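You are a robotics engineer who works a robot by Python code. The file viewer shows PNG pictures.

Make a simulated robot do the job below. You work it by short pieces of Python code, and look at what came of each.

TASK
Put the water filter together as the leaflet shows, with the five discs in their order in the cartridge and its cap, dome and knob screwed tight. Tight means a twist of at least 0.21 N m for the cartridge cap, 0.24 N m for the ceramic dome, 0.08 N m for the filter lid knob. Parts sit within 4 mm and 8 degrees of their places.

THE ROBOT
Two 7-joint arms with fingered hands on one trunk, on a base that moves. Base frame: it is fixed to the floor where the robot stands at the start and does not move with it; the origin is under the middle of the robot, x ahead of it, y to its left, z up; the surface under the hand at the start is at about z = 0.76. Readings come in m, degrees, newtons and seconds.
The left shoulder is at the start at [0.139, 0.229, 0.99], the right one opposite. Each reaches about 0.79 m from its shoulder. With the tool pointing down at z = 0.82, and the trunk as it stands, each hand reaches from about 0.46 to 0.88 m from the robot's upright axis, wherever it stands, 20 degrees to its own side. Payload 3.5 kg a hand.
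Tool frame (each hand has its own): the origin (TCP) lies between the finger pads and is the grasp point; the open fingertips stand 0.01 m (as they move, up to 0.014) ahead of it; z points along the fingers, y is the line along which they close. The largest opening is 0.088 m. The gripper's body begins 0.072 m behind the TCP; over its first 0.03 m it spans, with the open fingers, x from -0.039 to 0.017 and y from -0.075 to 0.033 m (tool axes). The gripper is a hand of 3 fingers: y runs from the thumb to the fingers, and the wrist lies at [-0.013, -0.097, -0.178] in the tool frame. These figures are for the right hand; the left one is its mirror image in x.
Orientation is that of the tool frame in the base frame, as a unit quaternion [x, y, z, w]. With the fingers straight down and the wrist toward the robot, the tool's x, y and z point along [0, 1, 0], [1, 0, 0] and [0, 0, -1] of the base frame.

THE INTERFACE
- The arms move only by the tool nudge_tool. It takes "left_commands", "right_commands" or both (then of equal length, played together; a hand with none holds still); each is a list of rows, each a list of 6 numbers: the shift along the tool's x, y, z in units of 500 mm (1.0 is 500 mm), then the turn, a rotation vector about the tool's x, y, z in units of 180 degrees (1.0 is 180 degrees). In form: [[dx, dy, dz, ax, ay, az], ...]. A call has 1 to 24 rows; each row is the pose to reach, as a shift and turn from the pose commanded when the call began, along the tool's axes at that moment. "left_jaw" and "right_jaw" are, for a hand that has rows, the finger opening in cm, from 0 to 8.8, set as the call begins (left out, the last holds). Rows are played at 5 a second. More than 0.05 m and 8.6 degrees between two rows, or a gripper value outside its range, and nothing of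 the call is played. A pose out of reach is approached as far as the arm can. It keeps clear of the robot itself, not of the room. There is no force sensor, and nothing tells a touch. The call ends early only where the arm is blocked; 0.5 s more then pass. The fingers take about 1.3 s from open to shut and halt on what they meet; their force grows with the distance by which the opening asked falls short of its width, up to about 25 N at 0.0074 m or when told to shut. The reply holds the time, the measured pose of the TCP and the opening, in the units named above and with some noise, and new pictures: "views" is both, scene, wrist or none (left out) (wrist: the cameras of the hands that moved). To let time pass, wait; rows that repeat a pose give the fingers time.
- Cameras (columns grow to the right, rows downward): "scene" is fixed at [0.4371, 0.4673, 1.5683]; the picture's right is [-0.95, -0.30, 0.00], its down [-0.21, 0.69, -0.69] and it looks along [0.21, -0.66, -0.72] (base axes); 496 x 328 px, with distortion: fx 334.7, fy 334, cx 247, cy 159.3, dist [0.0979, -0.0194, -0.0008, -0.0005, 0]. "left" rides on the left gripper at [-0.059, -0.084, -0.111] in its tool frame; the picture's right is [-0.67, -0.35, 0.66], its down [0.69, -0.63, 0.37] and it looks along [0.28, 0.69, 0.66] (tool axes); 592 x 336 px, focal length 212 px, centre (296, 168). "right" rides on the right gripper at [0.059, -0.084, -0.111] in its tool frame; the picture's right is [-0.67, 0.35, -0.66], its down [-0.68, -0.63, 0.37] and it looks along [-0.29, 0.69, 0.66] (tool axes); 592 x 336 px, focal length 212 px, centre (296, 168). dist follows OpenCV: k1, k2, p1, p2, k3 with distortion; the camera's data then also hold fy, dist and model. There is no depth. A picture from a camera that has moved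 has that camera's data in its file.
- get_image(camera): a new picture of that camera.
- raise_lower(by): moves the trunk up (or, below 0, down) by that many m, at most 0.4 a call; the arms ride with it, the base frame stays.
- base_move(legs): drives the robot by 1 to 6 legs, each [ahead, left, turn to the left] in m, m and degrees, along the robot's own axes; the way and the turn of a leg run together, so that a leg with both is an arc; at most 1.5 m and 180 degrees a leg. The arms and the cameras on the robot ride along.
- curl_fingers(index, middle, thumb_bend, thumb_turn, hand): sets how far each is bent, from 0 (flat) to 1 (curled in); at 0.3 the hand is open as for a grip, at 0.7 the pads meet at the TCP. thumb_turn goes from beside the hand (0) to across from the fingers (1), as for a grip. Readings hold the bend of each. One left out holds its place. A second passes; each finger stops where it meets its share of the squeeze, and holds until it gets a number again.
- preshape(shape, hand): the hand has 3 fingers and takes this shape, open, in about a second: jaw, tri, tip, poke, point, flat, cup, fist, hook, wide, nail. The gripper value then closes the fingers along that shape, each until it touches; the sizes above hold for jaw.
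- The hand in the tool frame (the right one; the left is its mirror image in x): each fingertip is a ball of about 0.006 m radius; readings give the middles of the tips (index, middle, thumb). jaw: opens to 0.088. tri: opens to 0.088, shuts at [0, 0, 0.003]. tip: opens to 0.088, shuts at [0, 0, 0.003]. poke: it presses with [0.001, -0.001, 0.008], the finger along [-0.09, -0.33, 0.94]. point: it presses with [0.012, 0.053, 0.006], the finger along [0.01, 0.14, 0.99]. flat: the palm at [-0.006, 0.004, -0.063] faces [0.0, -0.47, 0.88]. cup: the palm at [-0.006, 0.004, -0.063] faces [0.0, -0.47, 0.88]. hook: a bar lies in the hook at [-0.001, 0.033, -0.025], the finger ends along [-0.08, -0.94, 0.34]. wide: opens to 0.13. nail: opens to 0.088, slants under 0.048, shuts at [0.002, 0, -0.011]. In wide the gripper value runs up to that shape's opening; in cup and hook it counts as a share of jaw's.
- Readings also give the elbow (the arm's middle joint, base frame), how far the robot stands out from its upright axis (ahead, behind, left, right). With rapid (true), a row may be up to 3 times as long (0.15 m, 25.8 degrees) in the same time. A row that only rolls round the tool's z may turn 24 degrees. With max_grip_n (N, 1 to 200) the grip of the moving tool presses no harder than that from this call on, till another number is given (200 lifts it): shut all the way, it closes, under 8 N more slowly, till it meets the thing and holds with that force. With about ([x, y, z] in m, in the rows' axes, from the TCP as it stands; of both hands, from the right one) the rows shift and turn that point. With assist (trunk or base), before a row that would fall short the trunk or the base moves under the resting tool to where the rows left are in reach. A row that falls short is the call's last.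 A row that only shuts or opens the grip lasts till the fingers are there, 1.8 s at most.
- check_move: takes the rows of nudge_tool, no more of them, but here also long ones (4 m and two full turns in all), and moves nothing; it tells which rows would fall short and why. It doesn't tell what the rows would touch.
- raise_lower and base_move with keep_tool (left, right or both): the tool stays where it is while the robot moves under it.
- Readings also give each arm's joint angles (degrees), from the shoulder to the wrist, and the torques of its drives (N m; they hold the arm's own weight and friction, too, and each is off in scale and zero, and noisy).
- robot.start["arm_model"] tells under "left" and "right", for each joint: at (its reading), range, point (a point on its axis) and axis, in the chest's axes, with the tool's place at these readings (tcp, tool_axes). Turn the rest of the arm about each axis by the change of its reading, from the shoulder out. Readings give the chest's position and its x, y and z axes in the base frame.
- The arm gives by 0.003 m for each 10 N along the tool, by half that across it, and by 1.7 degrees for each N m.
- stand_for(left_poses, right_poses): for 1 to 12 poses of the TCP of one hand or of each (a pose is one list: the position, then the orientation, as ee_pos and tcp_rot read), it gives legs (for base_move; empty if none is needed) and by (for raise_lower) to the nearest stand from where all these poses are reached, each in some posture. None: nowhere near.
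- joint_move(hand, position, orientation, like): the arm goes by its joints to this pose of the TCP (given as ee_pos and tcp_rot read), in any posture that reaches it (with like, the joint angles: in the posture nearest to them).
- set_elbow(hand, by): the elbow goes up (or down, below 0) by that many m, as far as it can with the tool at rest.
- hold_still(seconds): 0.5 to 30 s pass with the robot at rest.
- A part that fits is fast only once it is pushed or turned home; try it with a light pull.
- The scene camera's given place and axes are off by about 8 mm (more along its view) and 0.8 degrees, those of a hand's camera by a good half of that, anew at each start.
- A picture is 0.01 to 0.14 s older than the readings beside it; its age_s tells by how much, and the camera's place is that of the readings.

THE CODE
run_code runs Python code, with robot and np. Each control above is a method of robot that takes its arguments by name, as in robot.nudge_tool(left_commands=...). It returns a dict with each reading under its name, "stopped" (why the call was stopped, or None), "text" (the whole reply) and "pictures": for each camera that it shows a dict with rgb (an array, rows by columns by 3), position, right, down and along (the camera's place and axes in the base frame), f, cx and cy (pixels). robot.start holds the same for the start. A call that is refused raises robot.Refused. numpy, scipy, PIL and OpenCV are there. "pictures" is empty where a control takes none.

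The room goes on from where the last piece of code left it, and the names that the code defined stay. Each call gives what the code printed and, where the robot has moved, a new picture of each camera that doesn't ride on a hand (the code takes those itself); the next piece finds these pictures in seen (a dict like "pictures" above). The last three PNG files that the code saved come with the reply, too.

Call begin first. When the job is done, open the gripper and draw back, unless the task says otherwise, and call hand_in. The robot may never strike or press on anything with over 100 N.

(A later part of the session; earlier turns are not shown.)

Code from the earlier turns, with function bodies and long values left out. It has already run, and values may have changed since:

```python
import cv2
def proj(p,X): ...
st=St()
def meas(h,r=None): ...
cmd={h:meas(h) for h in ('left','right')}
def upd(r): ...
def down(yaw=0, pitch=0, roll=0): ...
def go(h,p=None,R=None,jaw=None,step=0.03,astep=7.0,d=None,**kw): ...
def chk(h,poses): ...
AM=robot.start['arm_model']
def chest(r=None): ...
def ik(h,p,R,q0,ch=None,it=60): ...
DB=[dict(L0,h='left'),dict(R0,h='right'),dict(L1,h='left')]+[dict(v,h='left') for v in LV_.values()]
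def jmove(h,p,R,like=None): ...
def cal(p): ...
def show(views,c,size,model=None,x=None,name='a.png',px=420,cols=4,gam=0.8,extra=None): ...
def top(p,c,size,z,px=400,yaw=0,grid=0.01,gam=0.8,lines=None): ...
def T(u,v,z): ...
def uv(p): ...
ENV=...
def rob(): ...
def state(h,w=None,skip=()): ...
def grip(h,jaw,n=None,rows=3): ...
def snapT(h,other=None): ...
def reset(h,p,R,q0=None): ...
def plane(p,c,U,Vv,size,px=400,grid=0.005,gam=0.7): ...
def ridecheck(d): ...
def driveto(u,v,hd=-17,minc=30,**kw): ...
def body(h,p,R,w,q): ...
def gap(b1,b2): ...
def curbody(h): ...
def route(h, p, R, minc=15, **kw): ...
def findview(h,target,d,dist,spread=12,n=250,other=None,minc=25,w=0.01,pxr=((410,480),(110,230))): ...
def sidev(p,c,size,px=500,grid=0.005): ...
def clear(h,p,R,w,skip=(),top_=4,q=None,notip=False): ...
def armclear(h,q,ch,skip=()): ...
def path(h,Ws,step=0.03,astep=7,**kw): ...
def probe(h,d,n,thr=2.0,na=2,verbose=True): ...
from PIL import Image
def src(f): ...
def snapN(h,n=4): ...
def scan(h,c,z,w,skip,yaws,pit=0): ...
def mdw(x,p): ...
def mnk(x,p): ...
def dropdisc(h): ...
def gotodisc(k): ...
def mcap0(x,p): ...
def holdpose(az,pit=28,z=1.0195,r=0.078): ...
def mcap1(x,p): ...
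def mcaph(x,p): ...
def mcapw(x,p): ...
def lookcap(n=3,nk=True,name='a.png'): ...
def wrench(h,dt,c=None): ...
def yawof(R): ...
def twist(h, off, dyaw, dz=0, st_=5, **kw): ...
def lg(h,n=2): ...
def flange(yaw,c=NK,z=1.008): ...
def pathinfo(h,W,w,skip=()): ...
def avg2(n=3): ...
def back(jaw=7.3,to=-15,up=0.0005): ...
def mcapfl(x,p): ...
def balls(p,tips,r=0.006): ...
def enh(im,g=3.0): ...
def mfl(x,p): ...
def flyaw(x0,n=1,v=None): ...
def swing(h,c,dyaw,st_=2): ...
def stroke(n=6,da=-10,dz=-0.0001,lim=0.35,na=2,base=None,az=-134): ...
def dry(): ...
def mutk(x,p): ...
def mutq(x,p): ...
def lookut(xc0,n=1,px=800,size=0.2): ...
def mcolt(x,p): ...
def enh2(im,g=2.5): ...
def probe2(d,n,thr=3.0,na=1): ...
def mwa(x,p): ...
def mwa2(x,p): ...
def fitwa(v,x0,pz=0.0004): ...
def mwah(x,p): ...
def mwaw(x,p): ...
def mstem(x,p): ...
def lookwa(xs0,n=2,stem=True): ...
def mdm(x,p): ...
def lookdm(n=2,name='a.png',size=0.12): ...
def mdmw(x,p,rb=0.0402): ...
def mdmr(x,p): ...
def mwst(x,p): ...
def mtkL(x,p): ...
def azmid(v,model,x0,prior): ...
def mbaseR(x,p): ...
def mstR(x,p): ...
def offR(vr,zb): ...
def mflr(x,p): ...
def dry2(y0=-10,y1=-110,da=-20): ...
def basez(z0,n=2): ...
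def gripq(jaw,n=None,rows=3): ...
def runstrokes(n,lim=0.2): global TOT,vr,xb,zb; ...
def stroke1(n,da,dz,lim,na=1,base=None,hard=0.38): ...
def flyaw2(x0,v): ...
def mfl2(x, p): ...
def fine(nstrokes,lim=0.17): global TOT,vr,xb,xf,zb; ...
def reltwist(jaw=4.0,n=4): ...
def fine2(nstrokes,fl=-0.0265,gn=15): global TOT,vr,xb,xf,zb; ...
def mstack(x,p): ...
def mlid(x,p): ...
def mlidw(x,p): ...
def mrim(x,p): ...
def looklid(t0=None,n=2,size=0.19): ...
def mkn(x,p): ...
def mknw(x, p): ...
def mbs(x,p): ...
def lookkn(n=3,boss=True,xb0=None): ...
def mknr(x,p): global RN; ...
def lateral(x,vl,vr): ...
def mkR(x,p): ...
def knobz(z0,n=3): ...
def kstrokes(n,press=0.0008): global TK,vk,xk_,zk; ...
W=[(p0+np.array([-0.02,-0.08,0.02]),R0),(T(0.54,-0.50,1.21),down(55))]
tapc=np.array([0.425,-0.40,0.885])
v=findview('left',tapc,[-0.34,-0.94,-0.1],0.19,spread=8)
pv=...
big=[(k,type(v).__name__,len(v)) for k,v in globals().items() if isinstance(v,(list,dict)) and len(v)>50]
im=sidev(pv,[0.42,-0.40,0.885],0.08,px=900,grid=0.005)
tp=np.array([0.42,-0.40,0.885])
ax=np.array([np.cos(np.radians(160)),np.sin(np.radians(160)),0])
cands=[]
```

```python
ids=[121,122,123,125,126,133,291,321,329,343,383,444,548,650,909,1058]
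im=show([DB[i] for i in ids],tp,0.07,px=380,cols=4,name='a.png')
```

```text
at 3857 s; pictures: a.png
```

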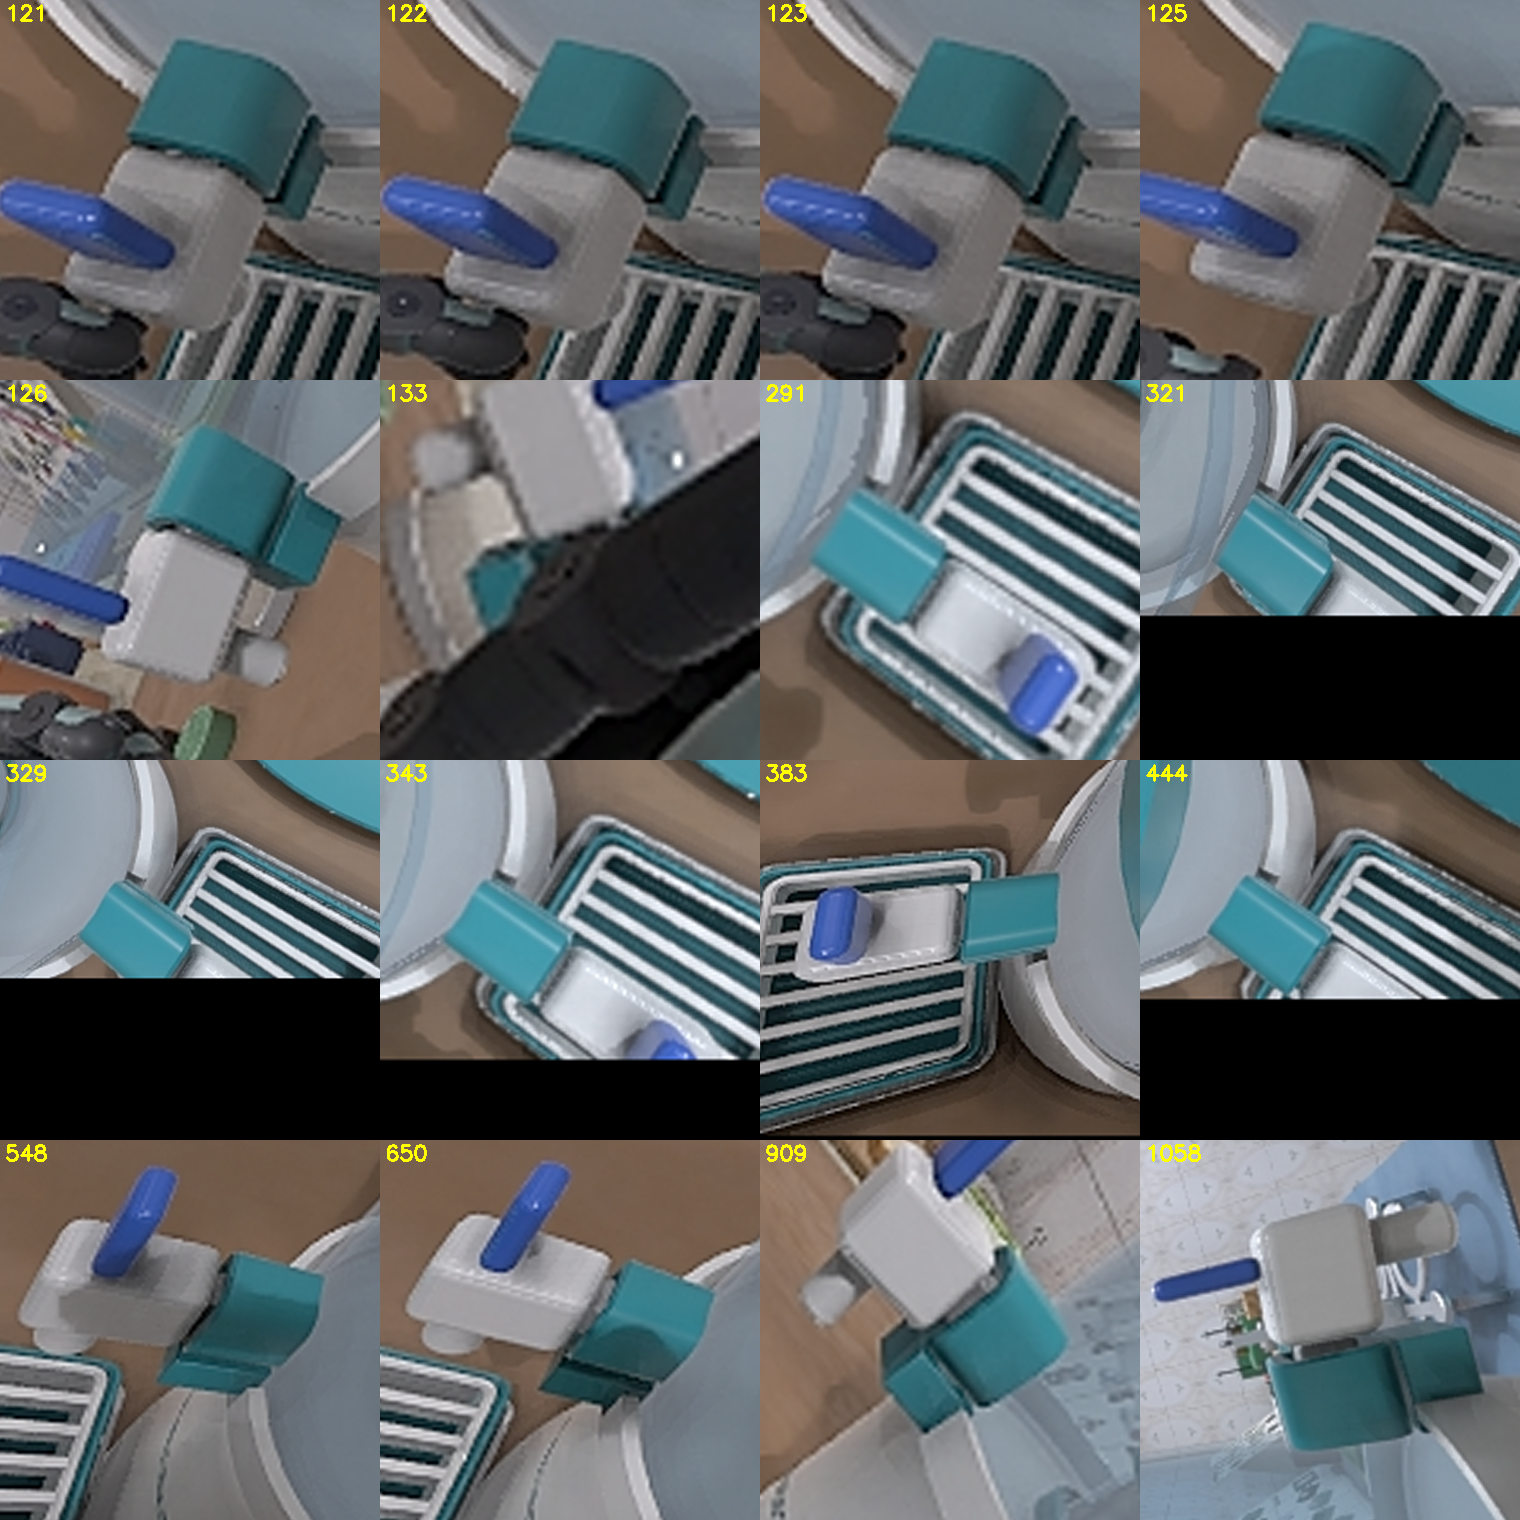

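```python
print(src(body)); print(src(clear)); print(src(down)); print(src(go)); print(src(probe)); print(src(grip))
print({k:v for k,v in st.r.items() if 'right' in k and k!='text'})
ims=[]
for i,c in [(126,None),(909,None),(1058,None)]:
    p=cal(DB[i]); print(i,np.round(p['position'],3))
    # plane through the tap axis
    ims.append(plane(p,np.array([0.42,-0.40,0.885]),ax,np.array([0,0,-1.]),0.09,520,0.005))
Image.fromarray(np.hstack(ims)).save('a.png')
```

```text
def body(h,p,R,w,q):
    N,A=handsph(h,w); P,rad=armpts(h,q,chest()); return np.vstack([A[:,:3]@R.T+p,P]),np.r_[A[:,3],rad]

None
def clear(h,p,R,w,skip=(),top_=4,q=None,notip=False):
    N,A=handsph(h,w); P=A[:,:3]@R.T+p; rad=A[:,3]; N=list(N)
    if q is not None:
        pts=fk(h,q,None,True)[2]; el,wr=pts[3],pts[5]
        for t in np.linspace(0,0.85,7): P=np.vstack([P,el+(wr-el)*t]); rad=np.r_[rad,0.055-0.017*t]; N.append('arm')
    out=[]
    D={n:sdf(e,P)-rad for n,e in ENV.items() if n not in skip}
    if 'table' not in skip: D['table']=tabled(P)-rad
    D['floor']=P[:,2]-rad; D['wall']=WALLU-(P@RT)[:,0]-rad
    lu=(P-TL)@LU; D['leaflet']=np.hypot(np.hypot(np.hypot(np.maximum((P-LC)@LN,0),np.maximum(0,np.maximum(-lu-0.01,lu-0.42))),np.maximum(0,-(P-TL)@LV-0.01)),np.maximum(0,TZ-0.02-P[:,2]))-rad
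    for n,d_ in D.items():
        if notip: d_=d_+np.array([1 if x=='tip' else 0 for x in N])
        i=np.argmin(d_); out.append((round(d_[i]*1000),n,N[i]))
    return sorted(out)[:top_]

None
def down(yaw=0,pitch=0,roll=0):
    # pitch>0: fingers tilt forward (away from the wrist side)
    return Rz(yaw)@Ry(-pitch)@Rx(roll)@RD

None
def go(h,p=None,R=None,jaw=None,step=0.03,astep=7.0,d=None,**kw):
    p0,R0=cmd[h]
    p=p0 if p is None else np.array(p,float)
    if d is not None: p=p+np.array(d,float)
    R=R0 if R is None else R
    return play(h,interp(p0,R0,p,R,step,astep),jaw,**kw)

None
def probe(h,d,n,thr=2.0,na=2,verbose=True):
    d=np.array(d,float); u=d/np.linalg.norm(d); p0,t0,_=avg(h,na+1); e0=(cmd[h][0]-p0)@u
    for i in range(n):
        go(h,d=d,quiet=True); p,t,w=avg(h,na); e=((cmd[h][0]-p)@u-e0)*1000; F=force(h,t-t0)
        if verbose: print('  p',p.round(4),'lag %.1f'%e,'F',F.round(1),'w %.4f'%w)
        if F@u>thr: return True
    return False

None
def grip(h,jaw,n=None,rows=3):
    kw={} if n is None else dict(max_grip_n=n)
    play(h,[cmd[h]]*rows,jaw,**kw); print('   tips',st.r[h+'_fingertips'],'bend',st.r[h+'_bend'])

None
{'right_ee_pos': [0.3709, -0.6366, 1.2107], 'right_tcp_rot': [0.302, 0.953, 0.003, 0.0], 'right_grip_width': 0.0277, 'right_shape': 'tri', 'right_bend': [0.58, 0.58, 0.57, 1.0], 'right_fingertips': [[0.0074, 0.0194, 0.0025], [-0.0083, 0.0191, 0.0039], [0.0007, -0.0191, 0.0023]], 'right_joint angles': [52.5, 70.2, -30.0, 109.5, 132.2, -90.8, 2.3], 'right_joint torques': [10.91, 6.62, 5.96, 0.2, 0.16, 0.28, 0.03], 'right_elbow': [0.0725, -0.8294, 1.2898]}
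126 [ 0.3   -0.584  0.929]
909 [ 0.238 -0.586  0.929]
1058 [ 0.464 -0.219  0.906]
at 3857 s; pictures: a.png
```

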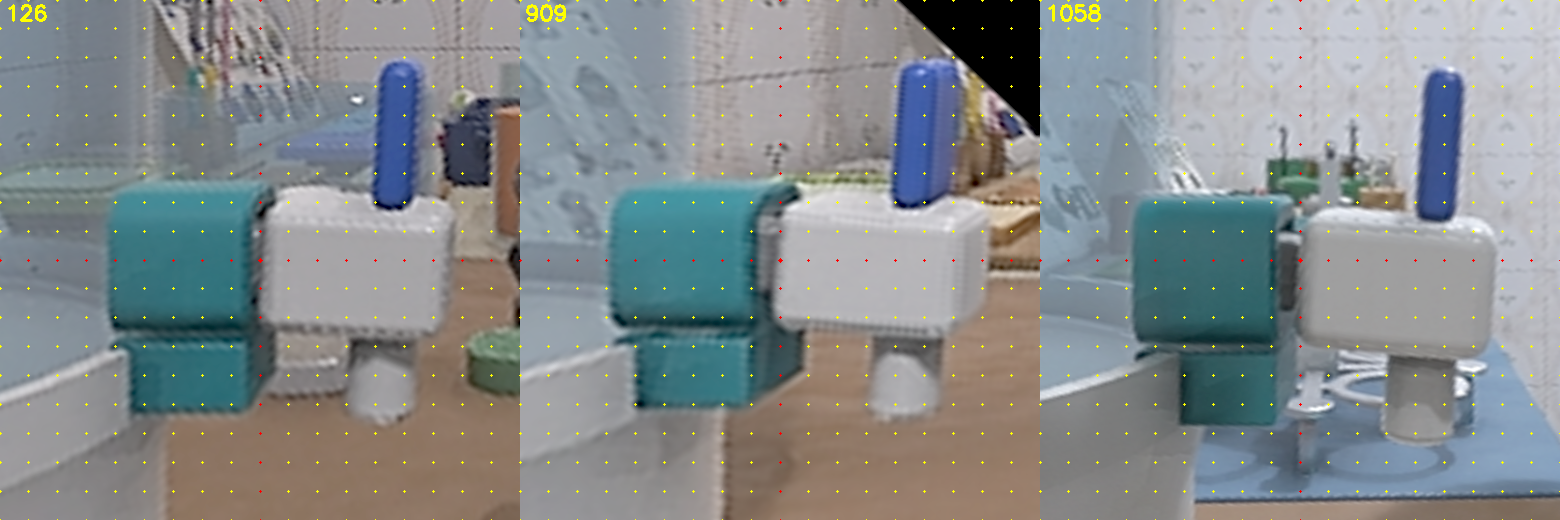

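```python
ENV['tap']=('cyl',np.array([0.42,-0.40])+0.012*ax[:2],0.02,0.855,0.892)
ENV['lever']=('cyl',np.array([0.42,-0.40])+0.024*ax[:2],0.008,0.89,0.92)
FF=np.array([0.42,-0.40,0.881])+0.034*ax   # tap front face centre (first guess)
print('front face',FF)
ch=chest(); q0=np.array(st.r['right_joint angles'],float); rg=np.array(AM['right']['range']); ob=curbody('left')
res=[]
for yaw in range(-40,81,10):
  for pitch in range(0,61,10):
    for roll in (-20,0,20):
      R=down(yaw,pitch,roll); ball=FF+0.006*ax; p=ball-R@np.array([0.001,-0.0003,0.0025])
      q,e=ik('right',p,R,q0,ch,40)
      if e>1e-3: continue
      mg_=np.minimum(q-rg[:,0],rg[:,1]-q).min()
      c=clear('right',p,R,0.0,skip=('tap',),top_=2,notip=True); g=gap(body('right',p,R,0.0,q),ob)*1000
      fd=R@np.array([-0.09,-0.33,0.94])
      res.append((round(mg_),yaw,pitch,roll,round(float(fd@-ax),2),c[0],round(g),q.round()))
res.sort(key=lambda r:-(min(r[0],20)+min(r[5][0],25)+min(r[6],50)*0.4+r[4]*20))
for r in res[:15]: print(r)
```

```text
front face [ 0.3881 -0.3884  0.881 ]
(23, -10, 60, 20, 0.58, (5, 'lever', 'finger'), 92, array([-12.,  -0., -36.,  78.,   4.,  37., -19.]))
(45, 80, 0, -20, 0.46, (7, 'lever', 'finger'), 52, array([ 27.,  22., -55.,  98.,  60., -62., -29.]))
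(28, 30, 60, -20, 0.68, (2, 'lever', 'finger'), 91, array([ -9.,   5., -40.,  80.,   4.,  34., -32.]))
(25, 10, 60, 0, 0.61, (3, 'lever', 'finger'), 90, array([-11.,   2., -37.,  81.,   2.,  32., -23.]))
(42, 40, 60, -20, 0.64, (1, 'lever', 'finger'), 92, array([  5.,  19., -57.,  81.,  27.,  38., -40.]))
(37, 0, 60, 20, 0.51, (3, 'lever', 'finger'), 93, array([ -1.,  14., -51.,  79.,  25.,  39., -25.]))
(46, 80, 10, -20, 0.43, (4, 'lever', 'finger'), 57, array([ 22.,  23., -50.,  97.,  69., -53., -43.]))
(43, 70, 0, -20, 0.41, (4, 'lever', 'finger'), 49, array([ 27.,  22., -58., 101.,  49., -61., -12.]))
(39, 20, 60, 0, 0.56, (0, 'lever', 'finger'), 91, array([  1.,  16., -52.,  82.,  25.,  35., -31.]))
(18, 0, 50, -20, 0.55, (2, 'lever', 'finger'), 75, array([-10.,  -5., -49.,  79., -97., -55., 110.]))
(51, 50, 60, -20, 0.58, (-1, 'lever', 'finger'), 92, array([ 22.,  28., -77.,  79.,  41.,  49., -43.]))
(44, 70, 10, -20, 0.41, (2, 'lever', 'finger'), 55, array([ 20.,  23., -52., 100.,  53., -50., -26.]))
(12, 20, 60, -20, 0.7, (4, 'lever', 'finger'), 89, array([-18., -11., -27.,  78., -21.,  37., -25.]))
(25, 30, 50, -20, 0.59, (-2, 'lever', 'finger'), 85, array([-13.,   2., -35.,  89.,  -8.,  14., -18.]))
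(46, 80, 20, -20, 0.4, (1, 'lever', 'finger'), 61, array([ 18.,  23., -46.,  93.,  84., -48., -61.]))
at 3857 s; pictures: none, as the robot has not moved
```

```python
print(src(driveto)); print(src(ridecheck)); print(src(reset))
p0,R0=cmd['left']
W=[(p0+np.array([-0.02,0.05,0.0]),R0)]
pathinfo('left',W,0.046)
path('left',W); state('left')
print(rob())
```

```text
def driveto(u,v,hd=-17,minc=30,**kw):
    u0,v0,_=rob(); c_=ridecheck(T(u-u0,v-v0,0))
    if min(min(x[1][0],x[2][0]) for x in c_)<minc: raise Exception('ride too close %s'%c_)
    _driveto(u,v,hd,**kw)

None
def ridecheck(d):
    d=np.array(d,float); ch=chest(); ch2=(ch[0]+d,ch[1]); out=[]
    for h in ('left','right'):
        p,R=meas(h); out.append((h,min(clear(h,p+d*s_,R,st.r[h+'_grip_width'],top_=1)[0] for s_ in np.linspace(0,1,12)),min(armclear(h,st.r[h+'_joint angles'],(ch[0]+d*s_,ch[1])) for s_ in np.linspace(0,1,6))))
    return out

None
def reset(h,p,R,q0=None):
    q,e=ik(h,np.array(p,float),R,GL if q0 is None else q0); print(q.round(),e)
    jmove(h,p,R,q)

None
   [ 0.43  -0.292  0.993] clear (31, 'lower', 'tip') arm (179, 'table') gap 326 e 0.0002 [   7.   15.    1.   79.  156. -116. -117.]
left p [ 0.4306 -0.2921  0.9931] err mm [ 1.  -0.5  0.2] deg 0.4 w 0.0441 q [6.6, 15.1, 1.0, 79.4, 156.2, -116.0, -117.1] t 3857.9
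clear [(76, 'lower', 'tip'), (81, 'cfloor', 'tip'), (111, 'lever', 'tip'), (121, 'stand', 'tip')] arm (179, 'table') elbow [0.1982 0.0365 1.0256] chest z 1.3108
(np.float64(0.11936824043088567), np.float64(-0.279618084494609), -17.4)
at 3858 s; pictures: scene
```

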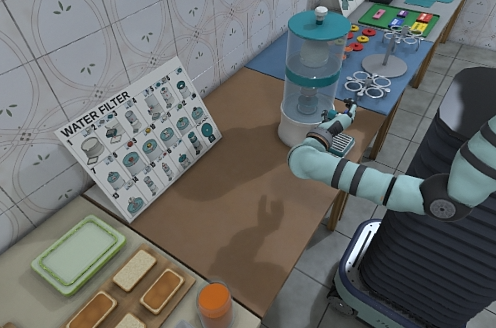

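```python
print(ridecheck(T(-0.15,0,0)))
driveto(-0.03,-0.28,-17)
print(rob()); state('left'); state('right')
ch=chest(); q0=np.array(st.r['right_joint angles'],float); ob=curbody('left')
res=[]
for yaw in range(-40,61,10):
  for pitch in range(40,101,10):
    for roll in (-20,0,20):
      R=down(yaw,pitch,roll); ball=FF+0.006*ax; p=ball-R@np.array([0.001,-0.0003,0.0025])
      q,e=ik('right',p,R,q0,ch,40)
      if e>1e-3: continue
      mg_=np.minimum(q-rg[:,0],rg[:,1]-q).min()
      c=clear('right',p,R,0.0,skip=('tap',),top_=2,notip=True); g=gap(body('right',p,R,0.0,q),ob)*1000
      fd=R@np.array([-0.09,-0.33,0.94])
      res.append((round(mg_),yaw,pitch,roll,round(float(fd@-ax),2),c[0],round(g),q.round(),armclear('right',q,ch)))
res.sort(key=lambda r:-(min(r[0],20)+min(r[5][0],25)+min(r[6],50)*0.4+r[4]*20))
for r in res[:15]: print(r)
```

```text
[('left', (76, 'lower', 'tip'), (179, 'table')), ('right', (152, 'lid', 'finger'), (272, 'pole'))]
None [-0.1101, -0.2601, -17.5] [0.453, 0.245, 0.385, 0.563]
robot [ -0.029  -0.281 -17.5  ]
(np.float64(-0.02895638180635746), np.float64(-0.280837280204542), -17.5)
clear [(150, 'table', 'cam'), (167, 'lever', 'tip'), (177, 'tap', 'tip'), (196, 'lower', 'tip')] arm (209, 'table') elbow [0.0521 0.0371 1.0244] chest z 1.3098
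clear [(224, 'lid', 'finger'), (228, 'lower', 'finger'), (276, 'stem', 'finger'), (283, 'cfloor', 'tip')] arm (347, 'pole') elbow [ 0.1649 -0.7696  1.2901] chest z 1.3098
(23, 30, 70, -20, 0.75, (6, 'lever', 'finger'), 138, array([ 30.,   0., -56.,  31.,  23.,  68., -34.]), (133, 'table'))
(20, -10, 70, 20, 0.69, (7, 'lever', 'finger'), 146, array([ 28.,  -3., -50.,  29.,  22.,  70., -25.]), (136, 'table'))
(23, 10, 70, 0, 0.71, (6, 'lever', 'finger'), 141, array([ 28.,  -0., -51.,  34.,  23.,  66., -30.]), (137, 'table'))
(22, 40, 70, -20, 0.7, (4, 'lever', 'finger'), 146, array([ 38.,   2., -77.,  24.,  33.,  77., -26.]), (119, 'table'))
(14, 20, 70, -20, 0.79, (8, 'lever', 'finger'), 129, array([ 23.,  -9., -30.,  31.,   3.,  66., -38.]), (145, 'table'))
(22, 0, 70, 20, 0.62, (5, 'lever', 'finger'), 154, array([ 36.,   1., -72.,  24.,  35.,  75., -18.]), (123, 'table'))
(27, 20, 70, 0, 0.65, (4, 'lever', 'finger'), 150, array([ 36.,   4., -74.,  29.,  36.,  73., -23.]), (123, 'table'))
(22, -10, 60, 20, 0.58, (5, 'lever', 'finger'), 141, array([ 18.,  -1., -36.,  50.,  20.,  42., -19.]), (160, 'table'))
(27, 30, 60, -20, 0.68, (2, 'lever', 'finger'), 132, array([ 21.,   4., -44.,  52.,  22.,  41., -33.]), (156, 'table'))
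(24, 10, 60, 0, 0.61, (3, 'lever', 'finger'), 139, array([ 18.,   1., -38.,  53.,  20.,  37., -25.]), (161, 'table'))
(12, 0, 70, 0, 0.75, (8, 'lever', 'finger'), 133, array([ 22., -11., -26.,  32.,   2.,  64., -33.]), (149, 'table'))
(37, 40, 60, -20, 0.64, (1, 'lever', 'finger'), 140, array([ 35.,  14., -72.,  49.,  43.,  52., -32.]), (143, 'table'))
(33, 0, 60, 20, 0.51, (3, 'lever', 'finger'), 154, array([ 30.,  10., -62.,  49.,  42.,  50., -19.]), (146, 'table'))
(10, -20, 70, 20, 0.75, (8, 'lever', 'finger'), 137, array([ 25., -13., -25.,  24.,   3.,  72., -30.]), (147, 'table'))
(36, 20, 60, 0, 0.56, (0, 'lever', 'finger'), 146, array([ 32.,  13., -66.,  51.,  44.,  47., -26.]), (148, 'table'))
at 3861 s; pictures: scene
```

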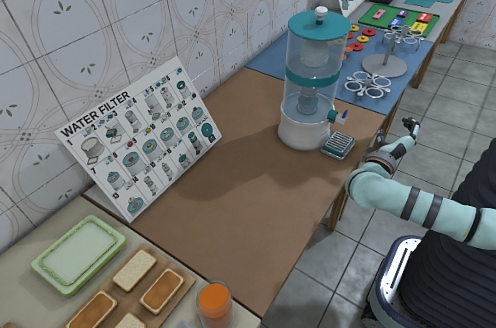

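```python
RP=down(10,70,0); BALL=np.array([0.001,-0.0003,0.0025])
pP=lambda s,dz=0,dl=0: FF+(0.006+s)*ax+np.array([0,0,dz])+dl*np.cross([0,0,1.],-ax)-RP@BALL
qP,e=ik('right',pP(0.06),RP,np.array([28.,0,-51,34,23,66,-30]),chest(),60); print(qP.round(),e)
q0=np.array(st.r['right_joint angles'],float); print(q0)
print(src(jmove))
Wr=[(T(0.36,-0.42,1.10),down(30,40,0)),(pP(0.08,0.04),RP),(pP(0.05),RP)]
pathinfo('right',Wr,0.03)
print(chk('right',Wr)[:400])
print(uv(cmd['left'][0]),uv(cmd['right'][0]))
```

```text
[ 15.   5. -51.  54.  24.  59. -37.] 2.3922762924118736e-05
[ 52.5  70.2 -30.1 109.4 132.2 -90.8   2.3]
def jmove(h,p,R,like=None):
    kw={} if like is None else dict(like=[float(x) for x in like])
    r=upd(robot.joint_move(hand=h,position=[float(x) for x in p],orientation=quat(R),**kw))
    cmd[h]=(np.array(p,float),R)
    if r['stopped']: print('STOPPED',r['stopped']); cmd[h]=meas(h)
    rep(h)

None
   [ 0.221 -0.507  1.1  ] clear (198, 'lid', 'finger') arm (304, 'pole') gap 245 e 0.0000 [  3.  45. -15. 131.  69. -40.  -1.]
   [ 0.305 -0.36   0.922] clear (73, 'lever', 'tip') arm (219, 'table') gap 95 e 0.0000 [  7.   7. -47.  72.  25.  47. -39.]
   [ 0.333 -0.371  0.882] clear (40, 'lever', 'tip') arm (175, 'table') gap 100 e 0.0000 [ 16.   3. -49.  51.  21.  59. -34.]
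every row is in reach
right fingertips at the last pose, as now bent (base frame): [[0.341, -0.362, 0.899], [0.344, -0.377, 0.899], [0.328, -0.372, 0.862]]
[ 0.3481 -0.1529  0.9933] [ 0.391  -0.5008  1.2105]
at 3861 s; pictures: scene
```

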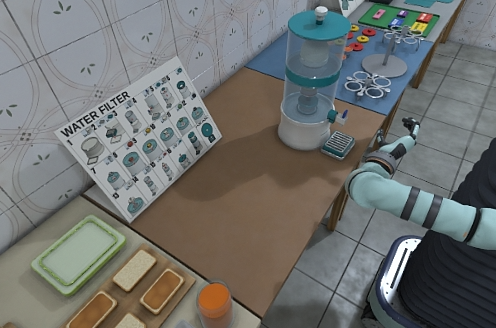

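```python
oth=body('right',pP(0.0),RP,0.03,qP)
v=findview('left',np.array([0.412,-0.397,0.885]),[-0.342,-0.94,-0.08],0.2,spread=6,n=500,minc=35,other=oth,w=0.046)
print(v)
if v is not None: print(route('left',*v,minc=25)); state('left')
pathinfo('right',Wr,0.03)
```

```text
view [ 0.4698 -0.201   0.9668] [  39.    9.   10.   37.  131. -126. -164.] clear 61 gap 42
(array([ 0.3905, -0.3295,  0.9668]), array([[-0.2174, -0.9629,  0.1597],
       [ 0.018 , -0.1675, -0.9857],
       [ 0.9759, -0.2114,  0.0538]]))
left p [ 0.3889 -0.3288  0.9669] err mm [-1.6  0.7  0.1] deg 0.3 w 0.0441 q [36.4, 9.5, 7.4, 41.1, 133.1, -125.6, -162.2] t 3863.3
True
clear [(62, 'lever', 'tip'), (64, 'lower', 'tip'), (72, 'cfloor', 'tip'), (78, 'tap', 'tip')] arm (205, 'table') elbow [ 0.1963 -0.0142  1.0871] chest z 1.3109
   [ 0.221 -0.507  1.1  ] clear (198, 'lid', 'finger') arm (305, 'pole') gap 234 e 0.0000 [  2.  45. -15. 131.  69. -40.  -1.]
   [ 0.305 -0.36   0.922] clear (73, 'lever', 'tip') arm (219, 'table') gap 39 e 0.0000 [  7.   8. -47.  72.  25.  47. -39.]
   [ 0.333 -0.371  0.882] clear (40, 'lever', 'tip') arm (175, 'table') gap 39 e 0.0000 [ 16.   3. -49.  51.  21.  60. -34.]
at 3863 s; pictures: scene
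```

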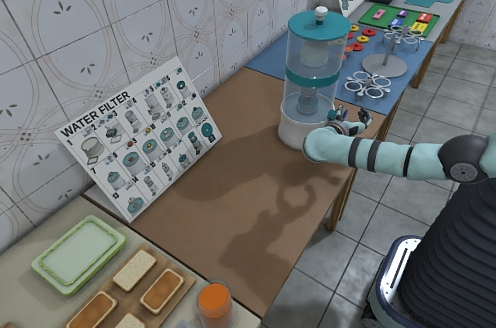

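```python
path('right',Wr[:1])
upd(robot.preshape(shape='poke',hand='right')); print(st.r['right_fingertips'],st.r['right_shape'])
path('right',Wr[1:])
print(st.r['right_fingertips'],st.r['right_shape'])
pl=snapN('left',3); pr=snapN('right',3)
def ballpos():
    p,R=meas('right'); return p+R@np.array(st.r['right_fingertips'][0])
print('ball',ballpos(), 'rel',(ballpos()-FF)@ax)
a=plane(pl,np.array([0.39,-0.389,0.885]),ax,np.array([0,0,-1.]),0.16,700,0.01)
b=show([pr],FF,0.14,px=700,name=None,extra=[np.array([FF,FF+0.06*ax]),np.array([FF-[0,0,0.01],FF+[0,0,0.01]])])
Image.fromarray(np.hstack([a,b])).save('a.png')
```

```text
right p [ 0.2218 -0.5072  1.1022] err mm [ 0.3 -0.3  2.2] deg 0.1 w 0.0277 q [2.0, 44.8, -15.1, 131.7, 68.6, -39.4, -0.9] t 3865.2
[[0.0021, 0.0036, 0.0038], [-0.0079, -0.0027, -0.0349], [0.0102, 0.0033, -0.0332]] poke
right p [ 0.333  -0.3706  0.8822] err mm [-0.4 -0.   0.1] deg 0.2 w 0.0001 q [15.4, 2.6, -47.6, 50.8, 18.4, 59.2, -33.6] t 3869.8
[[0.0018, 0.0, 0.0027], [-0.008, -0.0022, -0.0392], [0.0052, -0.0029, -0.0343]] poke
ball [ 0.3354 -0.3684  0.8815] rel 0.05631487058499983
at 3873 s; pictures: scene, a.png
```

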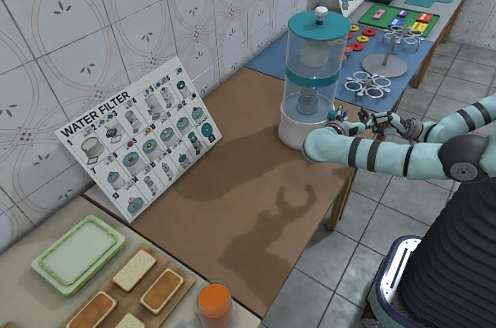

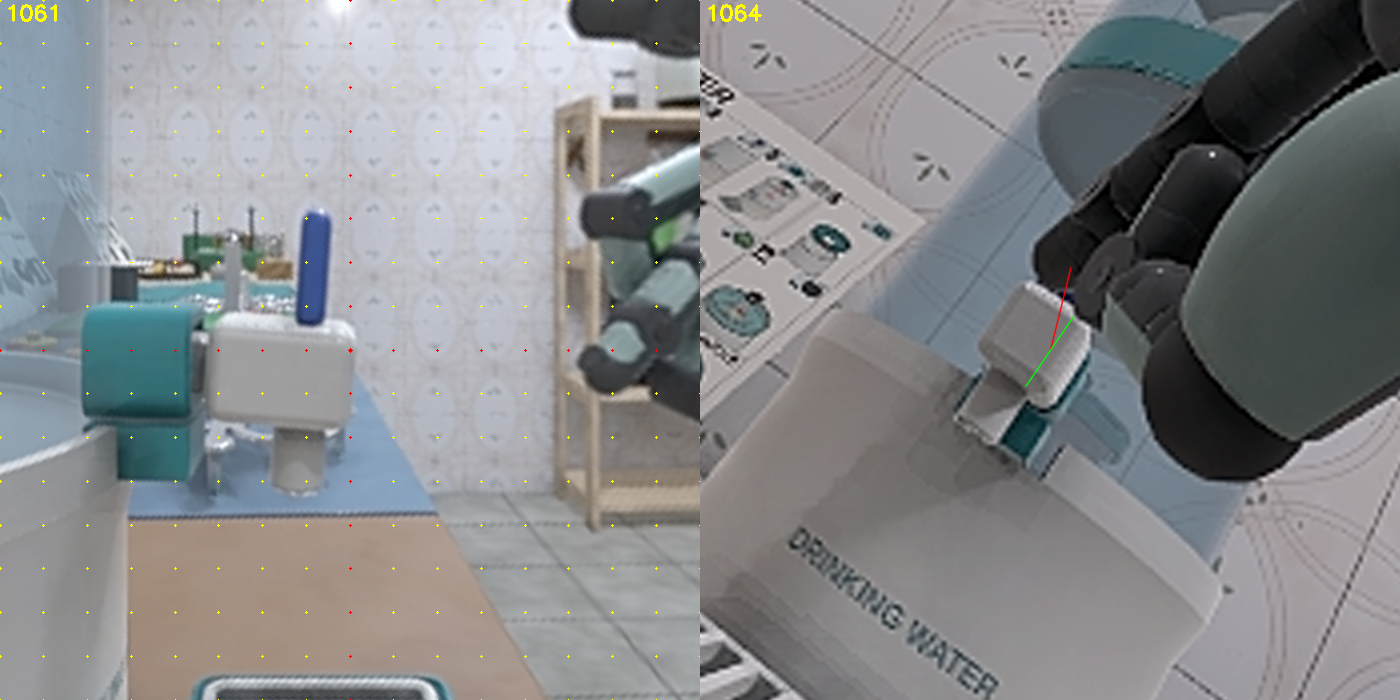

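```python
lat=np.cross([0,0,1.],-ax)  # robot's left when facing the tap
a=plane(pr,FF,-lat,np.array([0,0,-1.]),0.07,700,0.005)
c2=np.r_[0.5185,-0.435,0.865]+0.089*ax
b=plane(pr,c2,-lat,np.array([0,0,-1.]),0.09,700,0.005)
Image.fromarray(np.hstack([a,b])).save('a.png')
print(pr['position'])
ims=[top(cal(DB[i]),np.array([0.5165,-0.434])+0.095*ax[:2],0.09,z,px=500,yaw=-20,grid=0.005) for i in (383,291,444) for z in (0.873,0.893)]
Image.fromarray(np.vstack([np.hstack(ims[0::2]),np.hstack(ims[1::2])])).save('b.png')
```

```text
[ 0.1952 -0.3363  0.8352]
at 3873 s; pictures: a.png, b.png
```

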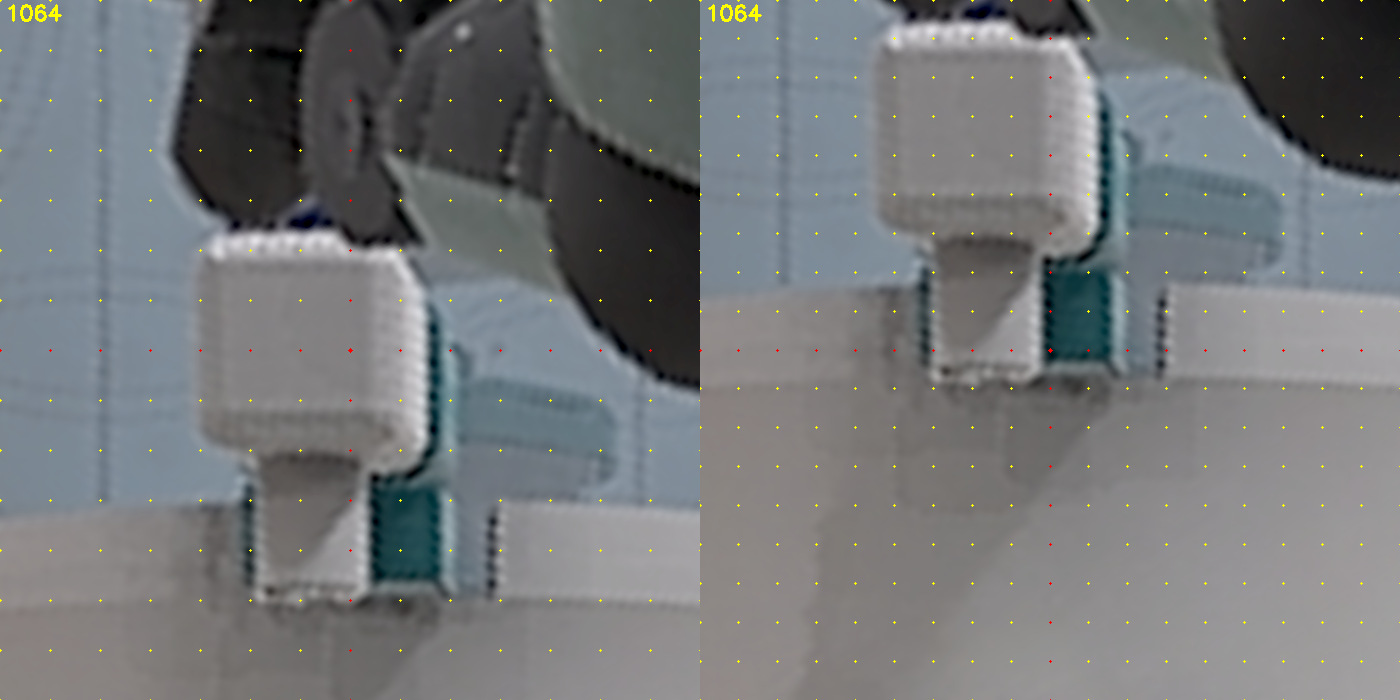

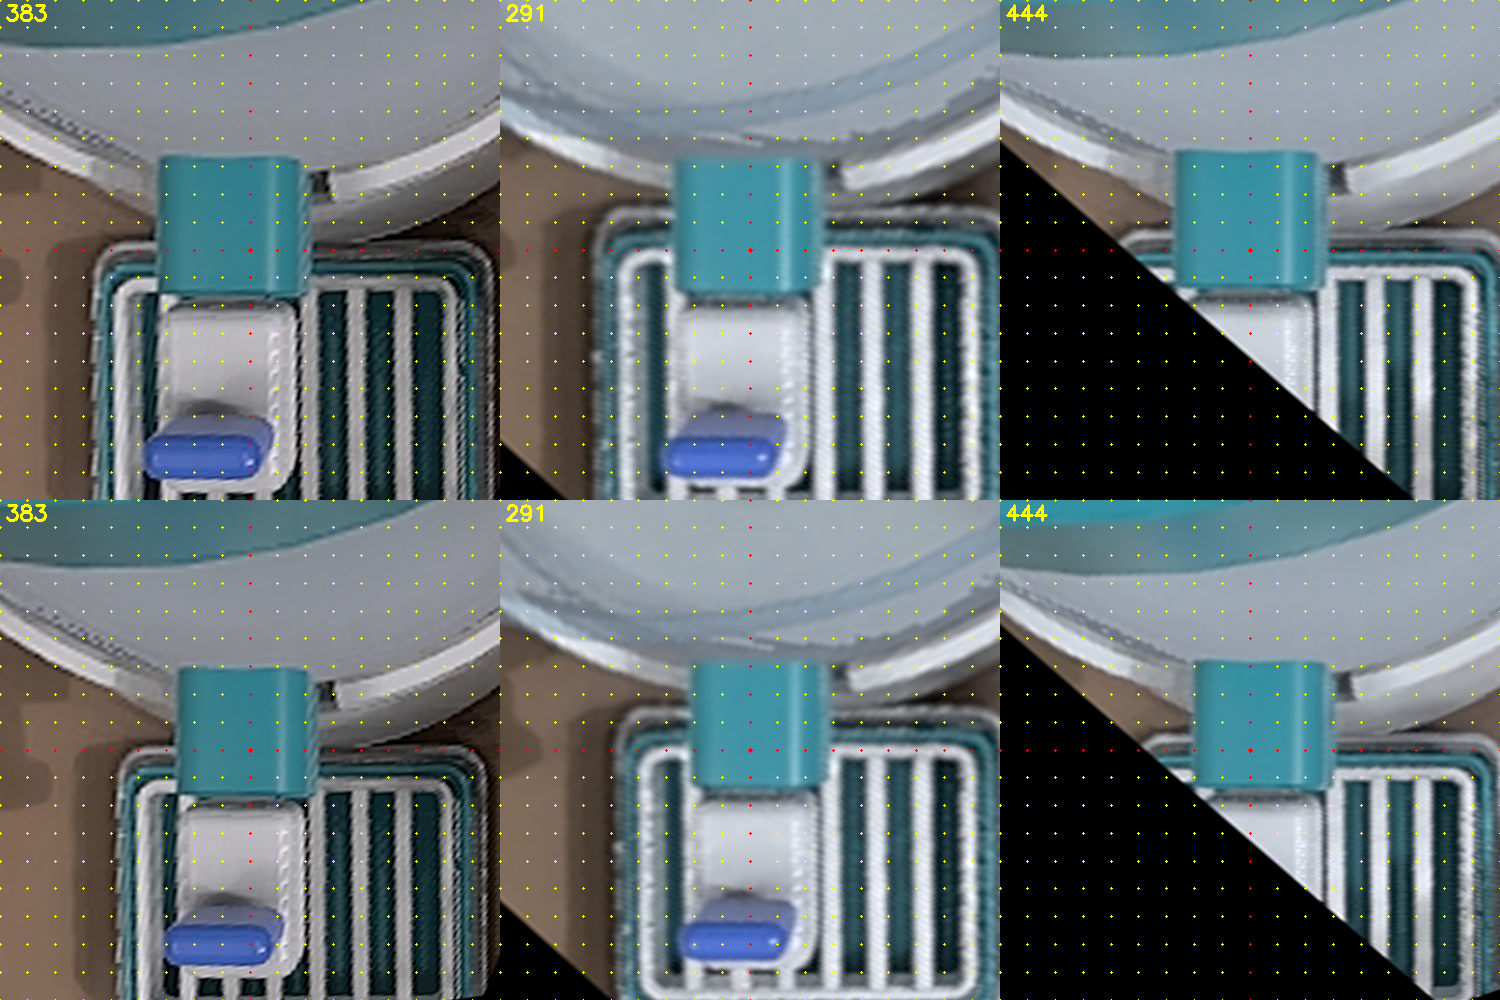

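```python
DL=0.0055
go('right',pP(0.02,0.0,DL),RP,step=0.015)
go('right',pP(0.005,0.0,DL),RP,step=0.005)
def tapview(n=3,px=520,size=0.09):
    p=snapN('left',n); return plane(p,np.array([0.41,-0.3964,0.885])+0.004*lat,ax,np.array([0,0,-1.]),size,px,0.005),p
a,pl0=tapview(px=700); pr=snapN('right',2)
b=plane(pr,FF+DL*lat,-lat,np.array([0,0,-1.]),0.07,700,0.005)
Image.fromarray(np.hstack([a,b])).save('a.png')
print('ball',ballpos(), 'rel',(ballpos()-FF)@ax,(ballpos()-FF)@lat)
```

```text
right p [ 0.3632 -0.3768  0.8824] err mm [-0.3 -1.1  0.3] deg 0.2 w 0.0001 q [21.6, 0.0, -47.0, 41.4, 18.1, 61.9, -31.0] t 3873.9
right p [ 0.3769 -0.3804  0.8821] err mm [-0.7  0.4 -0. ] deg 0.2 w 0.0001 q [25.0, -1.4, -46.9, 35.8, 17.7, 63.9, -29.4] t 3875.4
ball [ 0.3792 -0.3783  0.8813] rel 0.011770334375652907 0.006440701091890568
at 3878 s; pictures: scene, a.png
```

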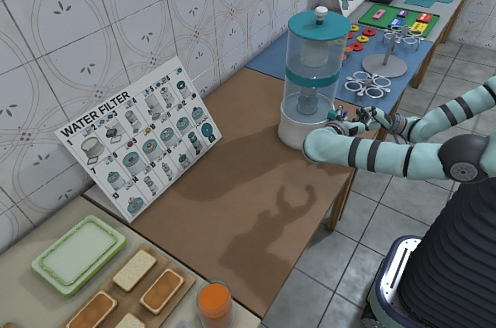

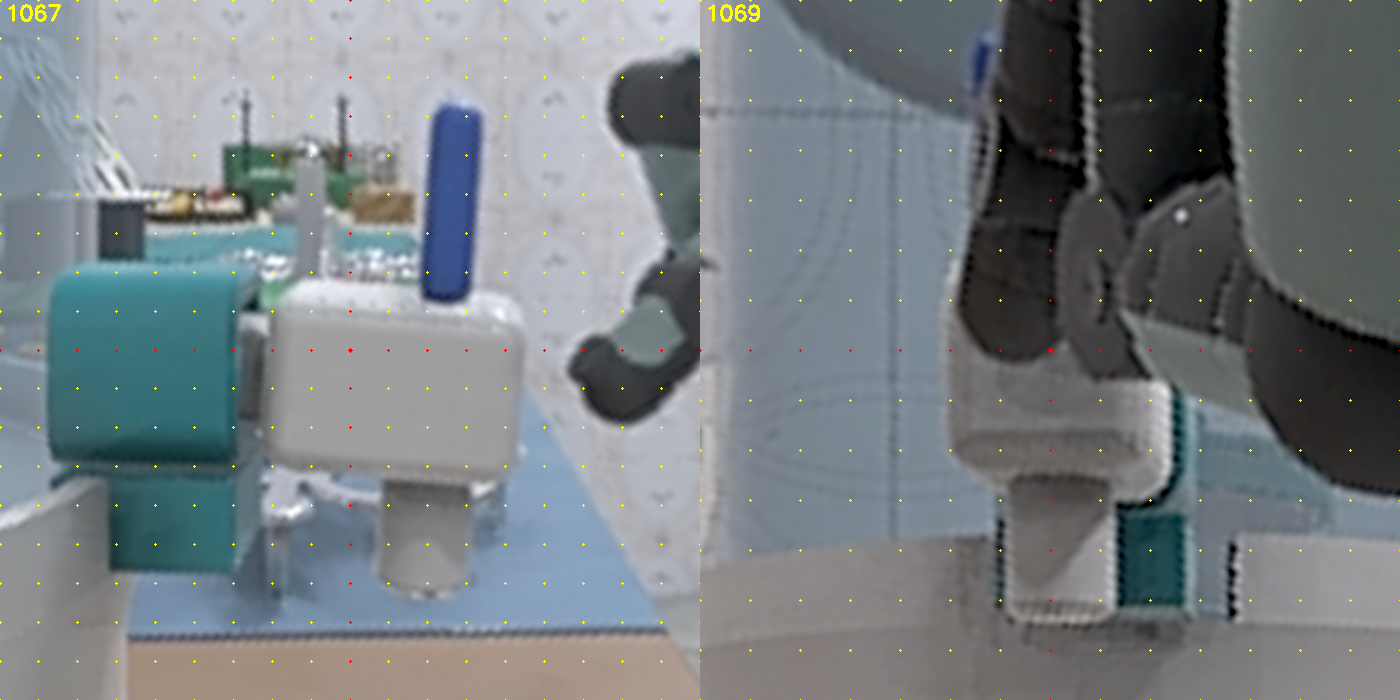

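```python
DL=0.0042
def track(a):
    a=a.astype(float); r,g,b=a[...,0],a[...,1],a[...,2]; S=0.09/700*1000
    blue=np.clip((b-np.maximum(r,g)-25)/25,0,1)[130:280,330:520]; xs=np.arange(330,520); ys=np.arange(130,280)
    xl=(blue.sum(0)*xs).sum()/blue.sum()
    cx=(blue*xs).sum(1)/np.maximum(blue.sum(1),1e-6); tilt=-np.degrees(np.arctan(np.polyfit(ys[10:-10],cx[10:-10],1)[0]))
    teal=((g+b)/2-r)[500:550].mean(0); d=np.diff(cv2.GaussianBlur(teal[None],(0,0),2)[0]); k=60+np.argmax(d[60:160]); kk=np.arange(k-6,k+7); xs_=(kk*np.maximum(d[kk],0)).sum()/np.maximum(d[kk],0).sum()
    return xl*S,xs_*S,tilt
def tapview2(n=2):
    p=snapN('left',n); return plane(p,np.array([0.41,-0.3964,0.885])+0.004*lat,ax,np.array([0,0,-1.]),0.09,700,0),p
a,_=tapview2(); t0=track(a); print('start lever %.1f socket %.1f diff %.1f tilt %.1f'%(t0[0],t0[1],t0[0]-t0[1],t0[2])); ims=[a]
for s in (0.0005,-0.001,-0.002,-0.003,-0.004,-0.005):
    go('right',pP(s,0.0,DL),RP,step=0.003,quiet=True)
    a,_=tapview2(); t=track(a); ims.append(a)
    print('s %.4f lever %.1f socket %.1f diff %.1f tilt %.1f'%(s,t[0],t[1],t[0]-t[1],t[2]),'ball %.4f'%((ballpos()-FF)@ax))
    if t0[1]-t[1]>0.7: break
Image.fromarray(np.hstack([ims[0],ims[-1]])).save('a.png')
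```

```text
start lever 58.0 socket 14.2 diff 43.9 tilt 3.9
s 0.0005 lever 58.0 socket 14.0 diff 43.9 tilt 4.1 ball 0.0072
s -0.0010 lever 56.8 socket 14.0 diff 42.8 tilt 3.8 ball 0.0055
s -0.0020 lever 55.7 socket 14.1 diff 41.5 tilt 3.8 ball 0.0040
s -0.0030 lever 55.4 socket 14.0 diff 41.4 tilt 3.8 ball 0.0050
s -0.0040 lever 55.2 socket 14.3 diff 40.9 tilt 2.7 ball 0.0034
s -0.0050 lever 53.5 socket 14.1 diff 39.4 tilt 0.2 ball 0.0027
at 3889 s; pictures: scene, a.png
```

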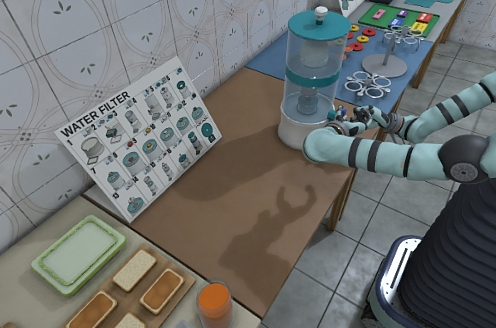

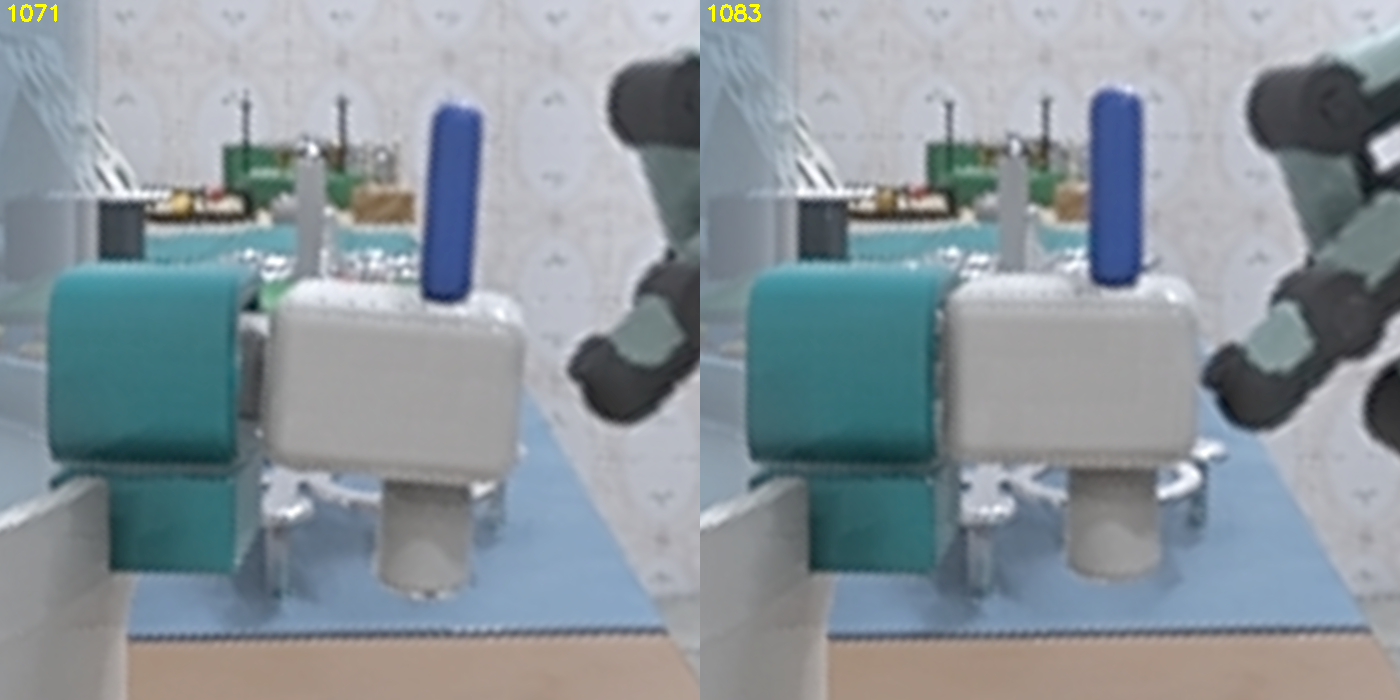

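```python
ims=[]
for s in (-0.006,-0.007,-0.004,-0.002,0.003,0.02):
    go('right',pP(s,0.0,DL),RP,step=0.004,quiet=True)
    a,_=tapview2(); t=track(a); ims.append(a)
    print('s %.4f lever %.1f socket %.1f diff %.1f tilt %.1f'%(s,t[0],t[1],t[0]-t[1],t[2]),'ball %.4f'%((ballpos()-FF)@ax))
upd(robot.hold_still(seconds=10))
a,_=tapview2(3); t=track(a); print('after 10 s: lever %.1f socket %.1f diff %.1f tilt %.1f'%(t[0],t[1],t[0]-t[1],t[2]))
Image.fromarray(np.hstack([ims[1],a])).save('a.png')
```

```text
s -0.0060 lever 53.9 socket 14.2 diff 39.7 tilt 0.4 ball 0.0024
s -0.0070 lever 53.4 socket 14.3 diff 39.2 tilt 0.2 ball 0.0034
s -0.0040 lever 53.4 socket 14.3 diff 39.1 tilt 0.0 ball 0.0050
s -0.0020 lever 52.8 socket 13.4 diff 39.4 tilt 0.4 ball 0.0031
s 0.0030 lever 55.0 socket 13.6 diff 41.4 tilt 3.5 ball 0.0117
s 0.0200 lever 55.0 socket 13.6 diff 41.4 tilt 3.6 ball 0.0283
after 10 s: lever 55.0 socket 13.6 diff 41.4 tilt 3.6
at 3911 s; pictures: scene, a.png
```

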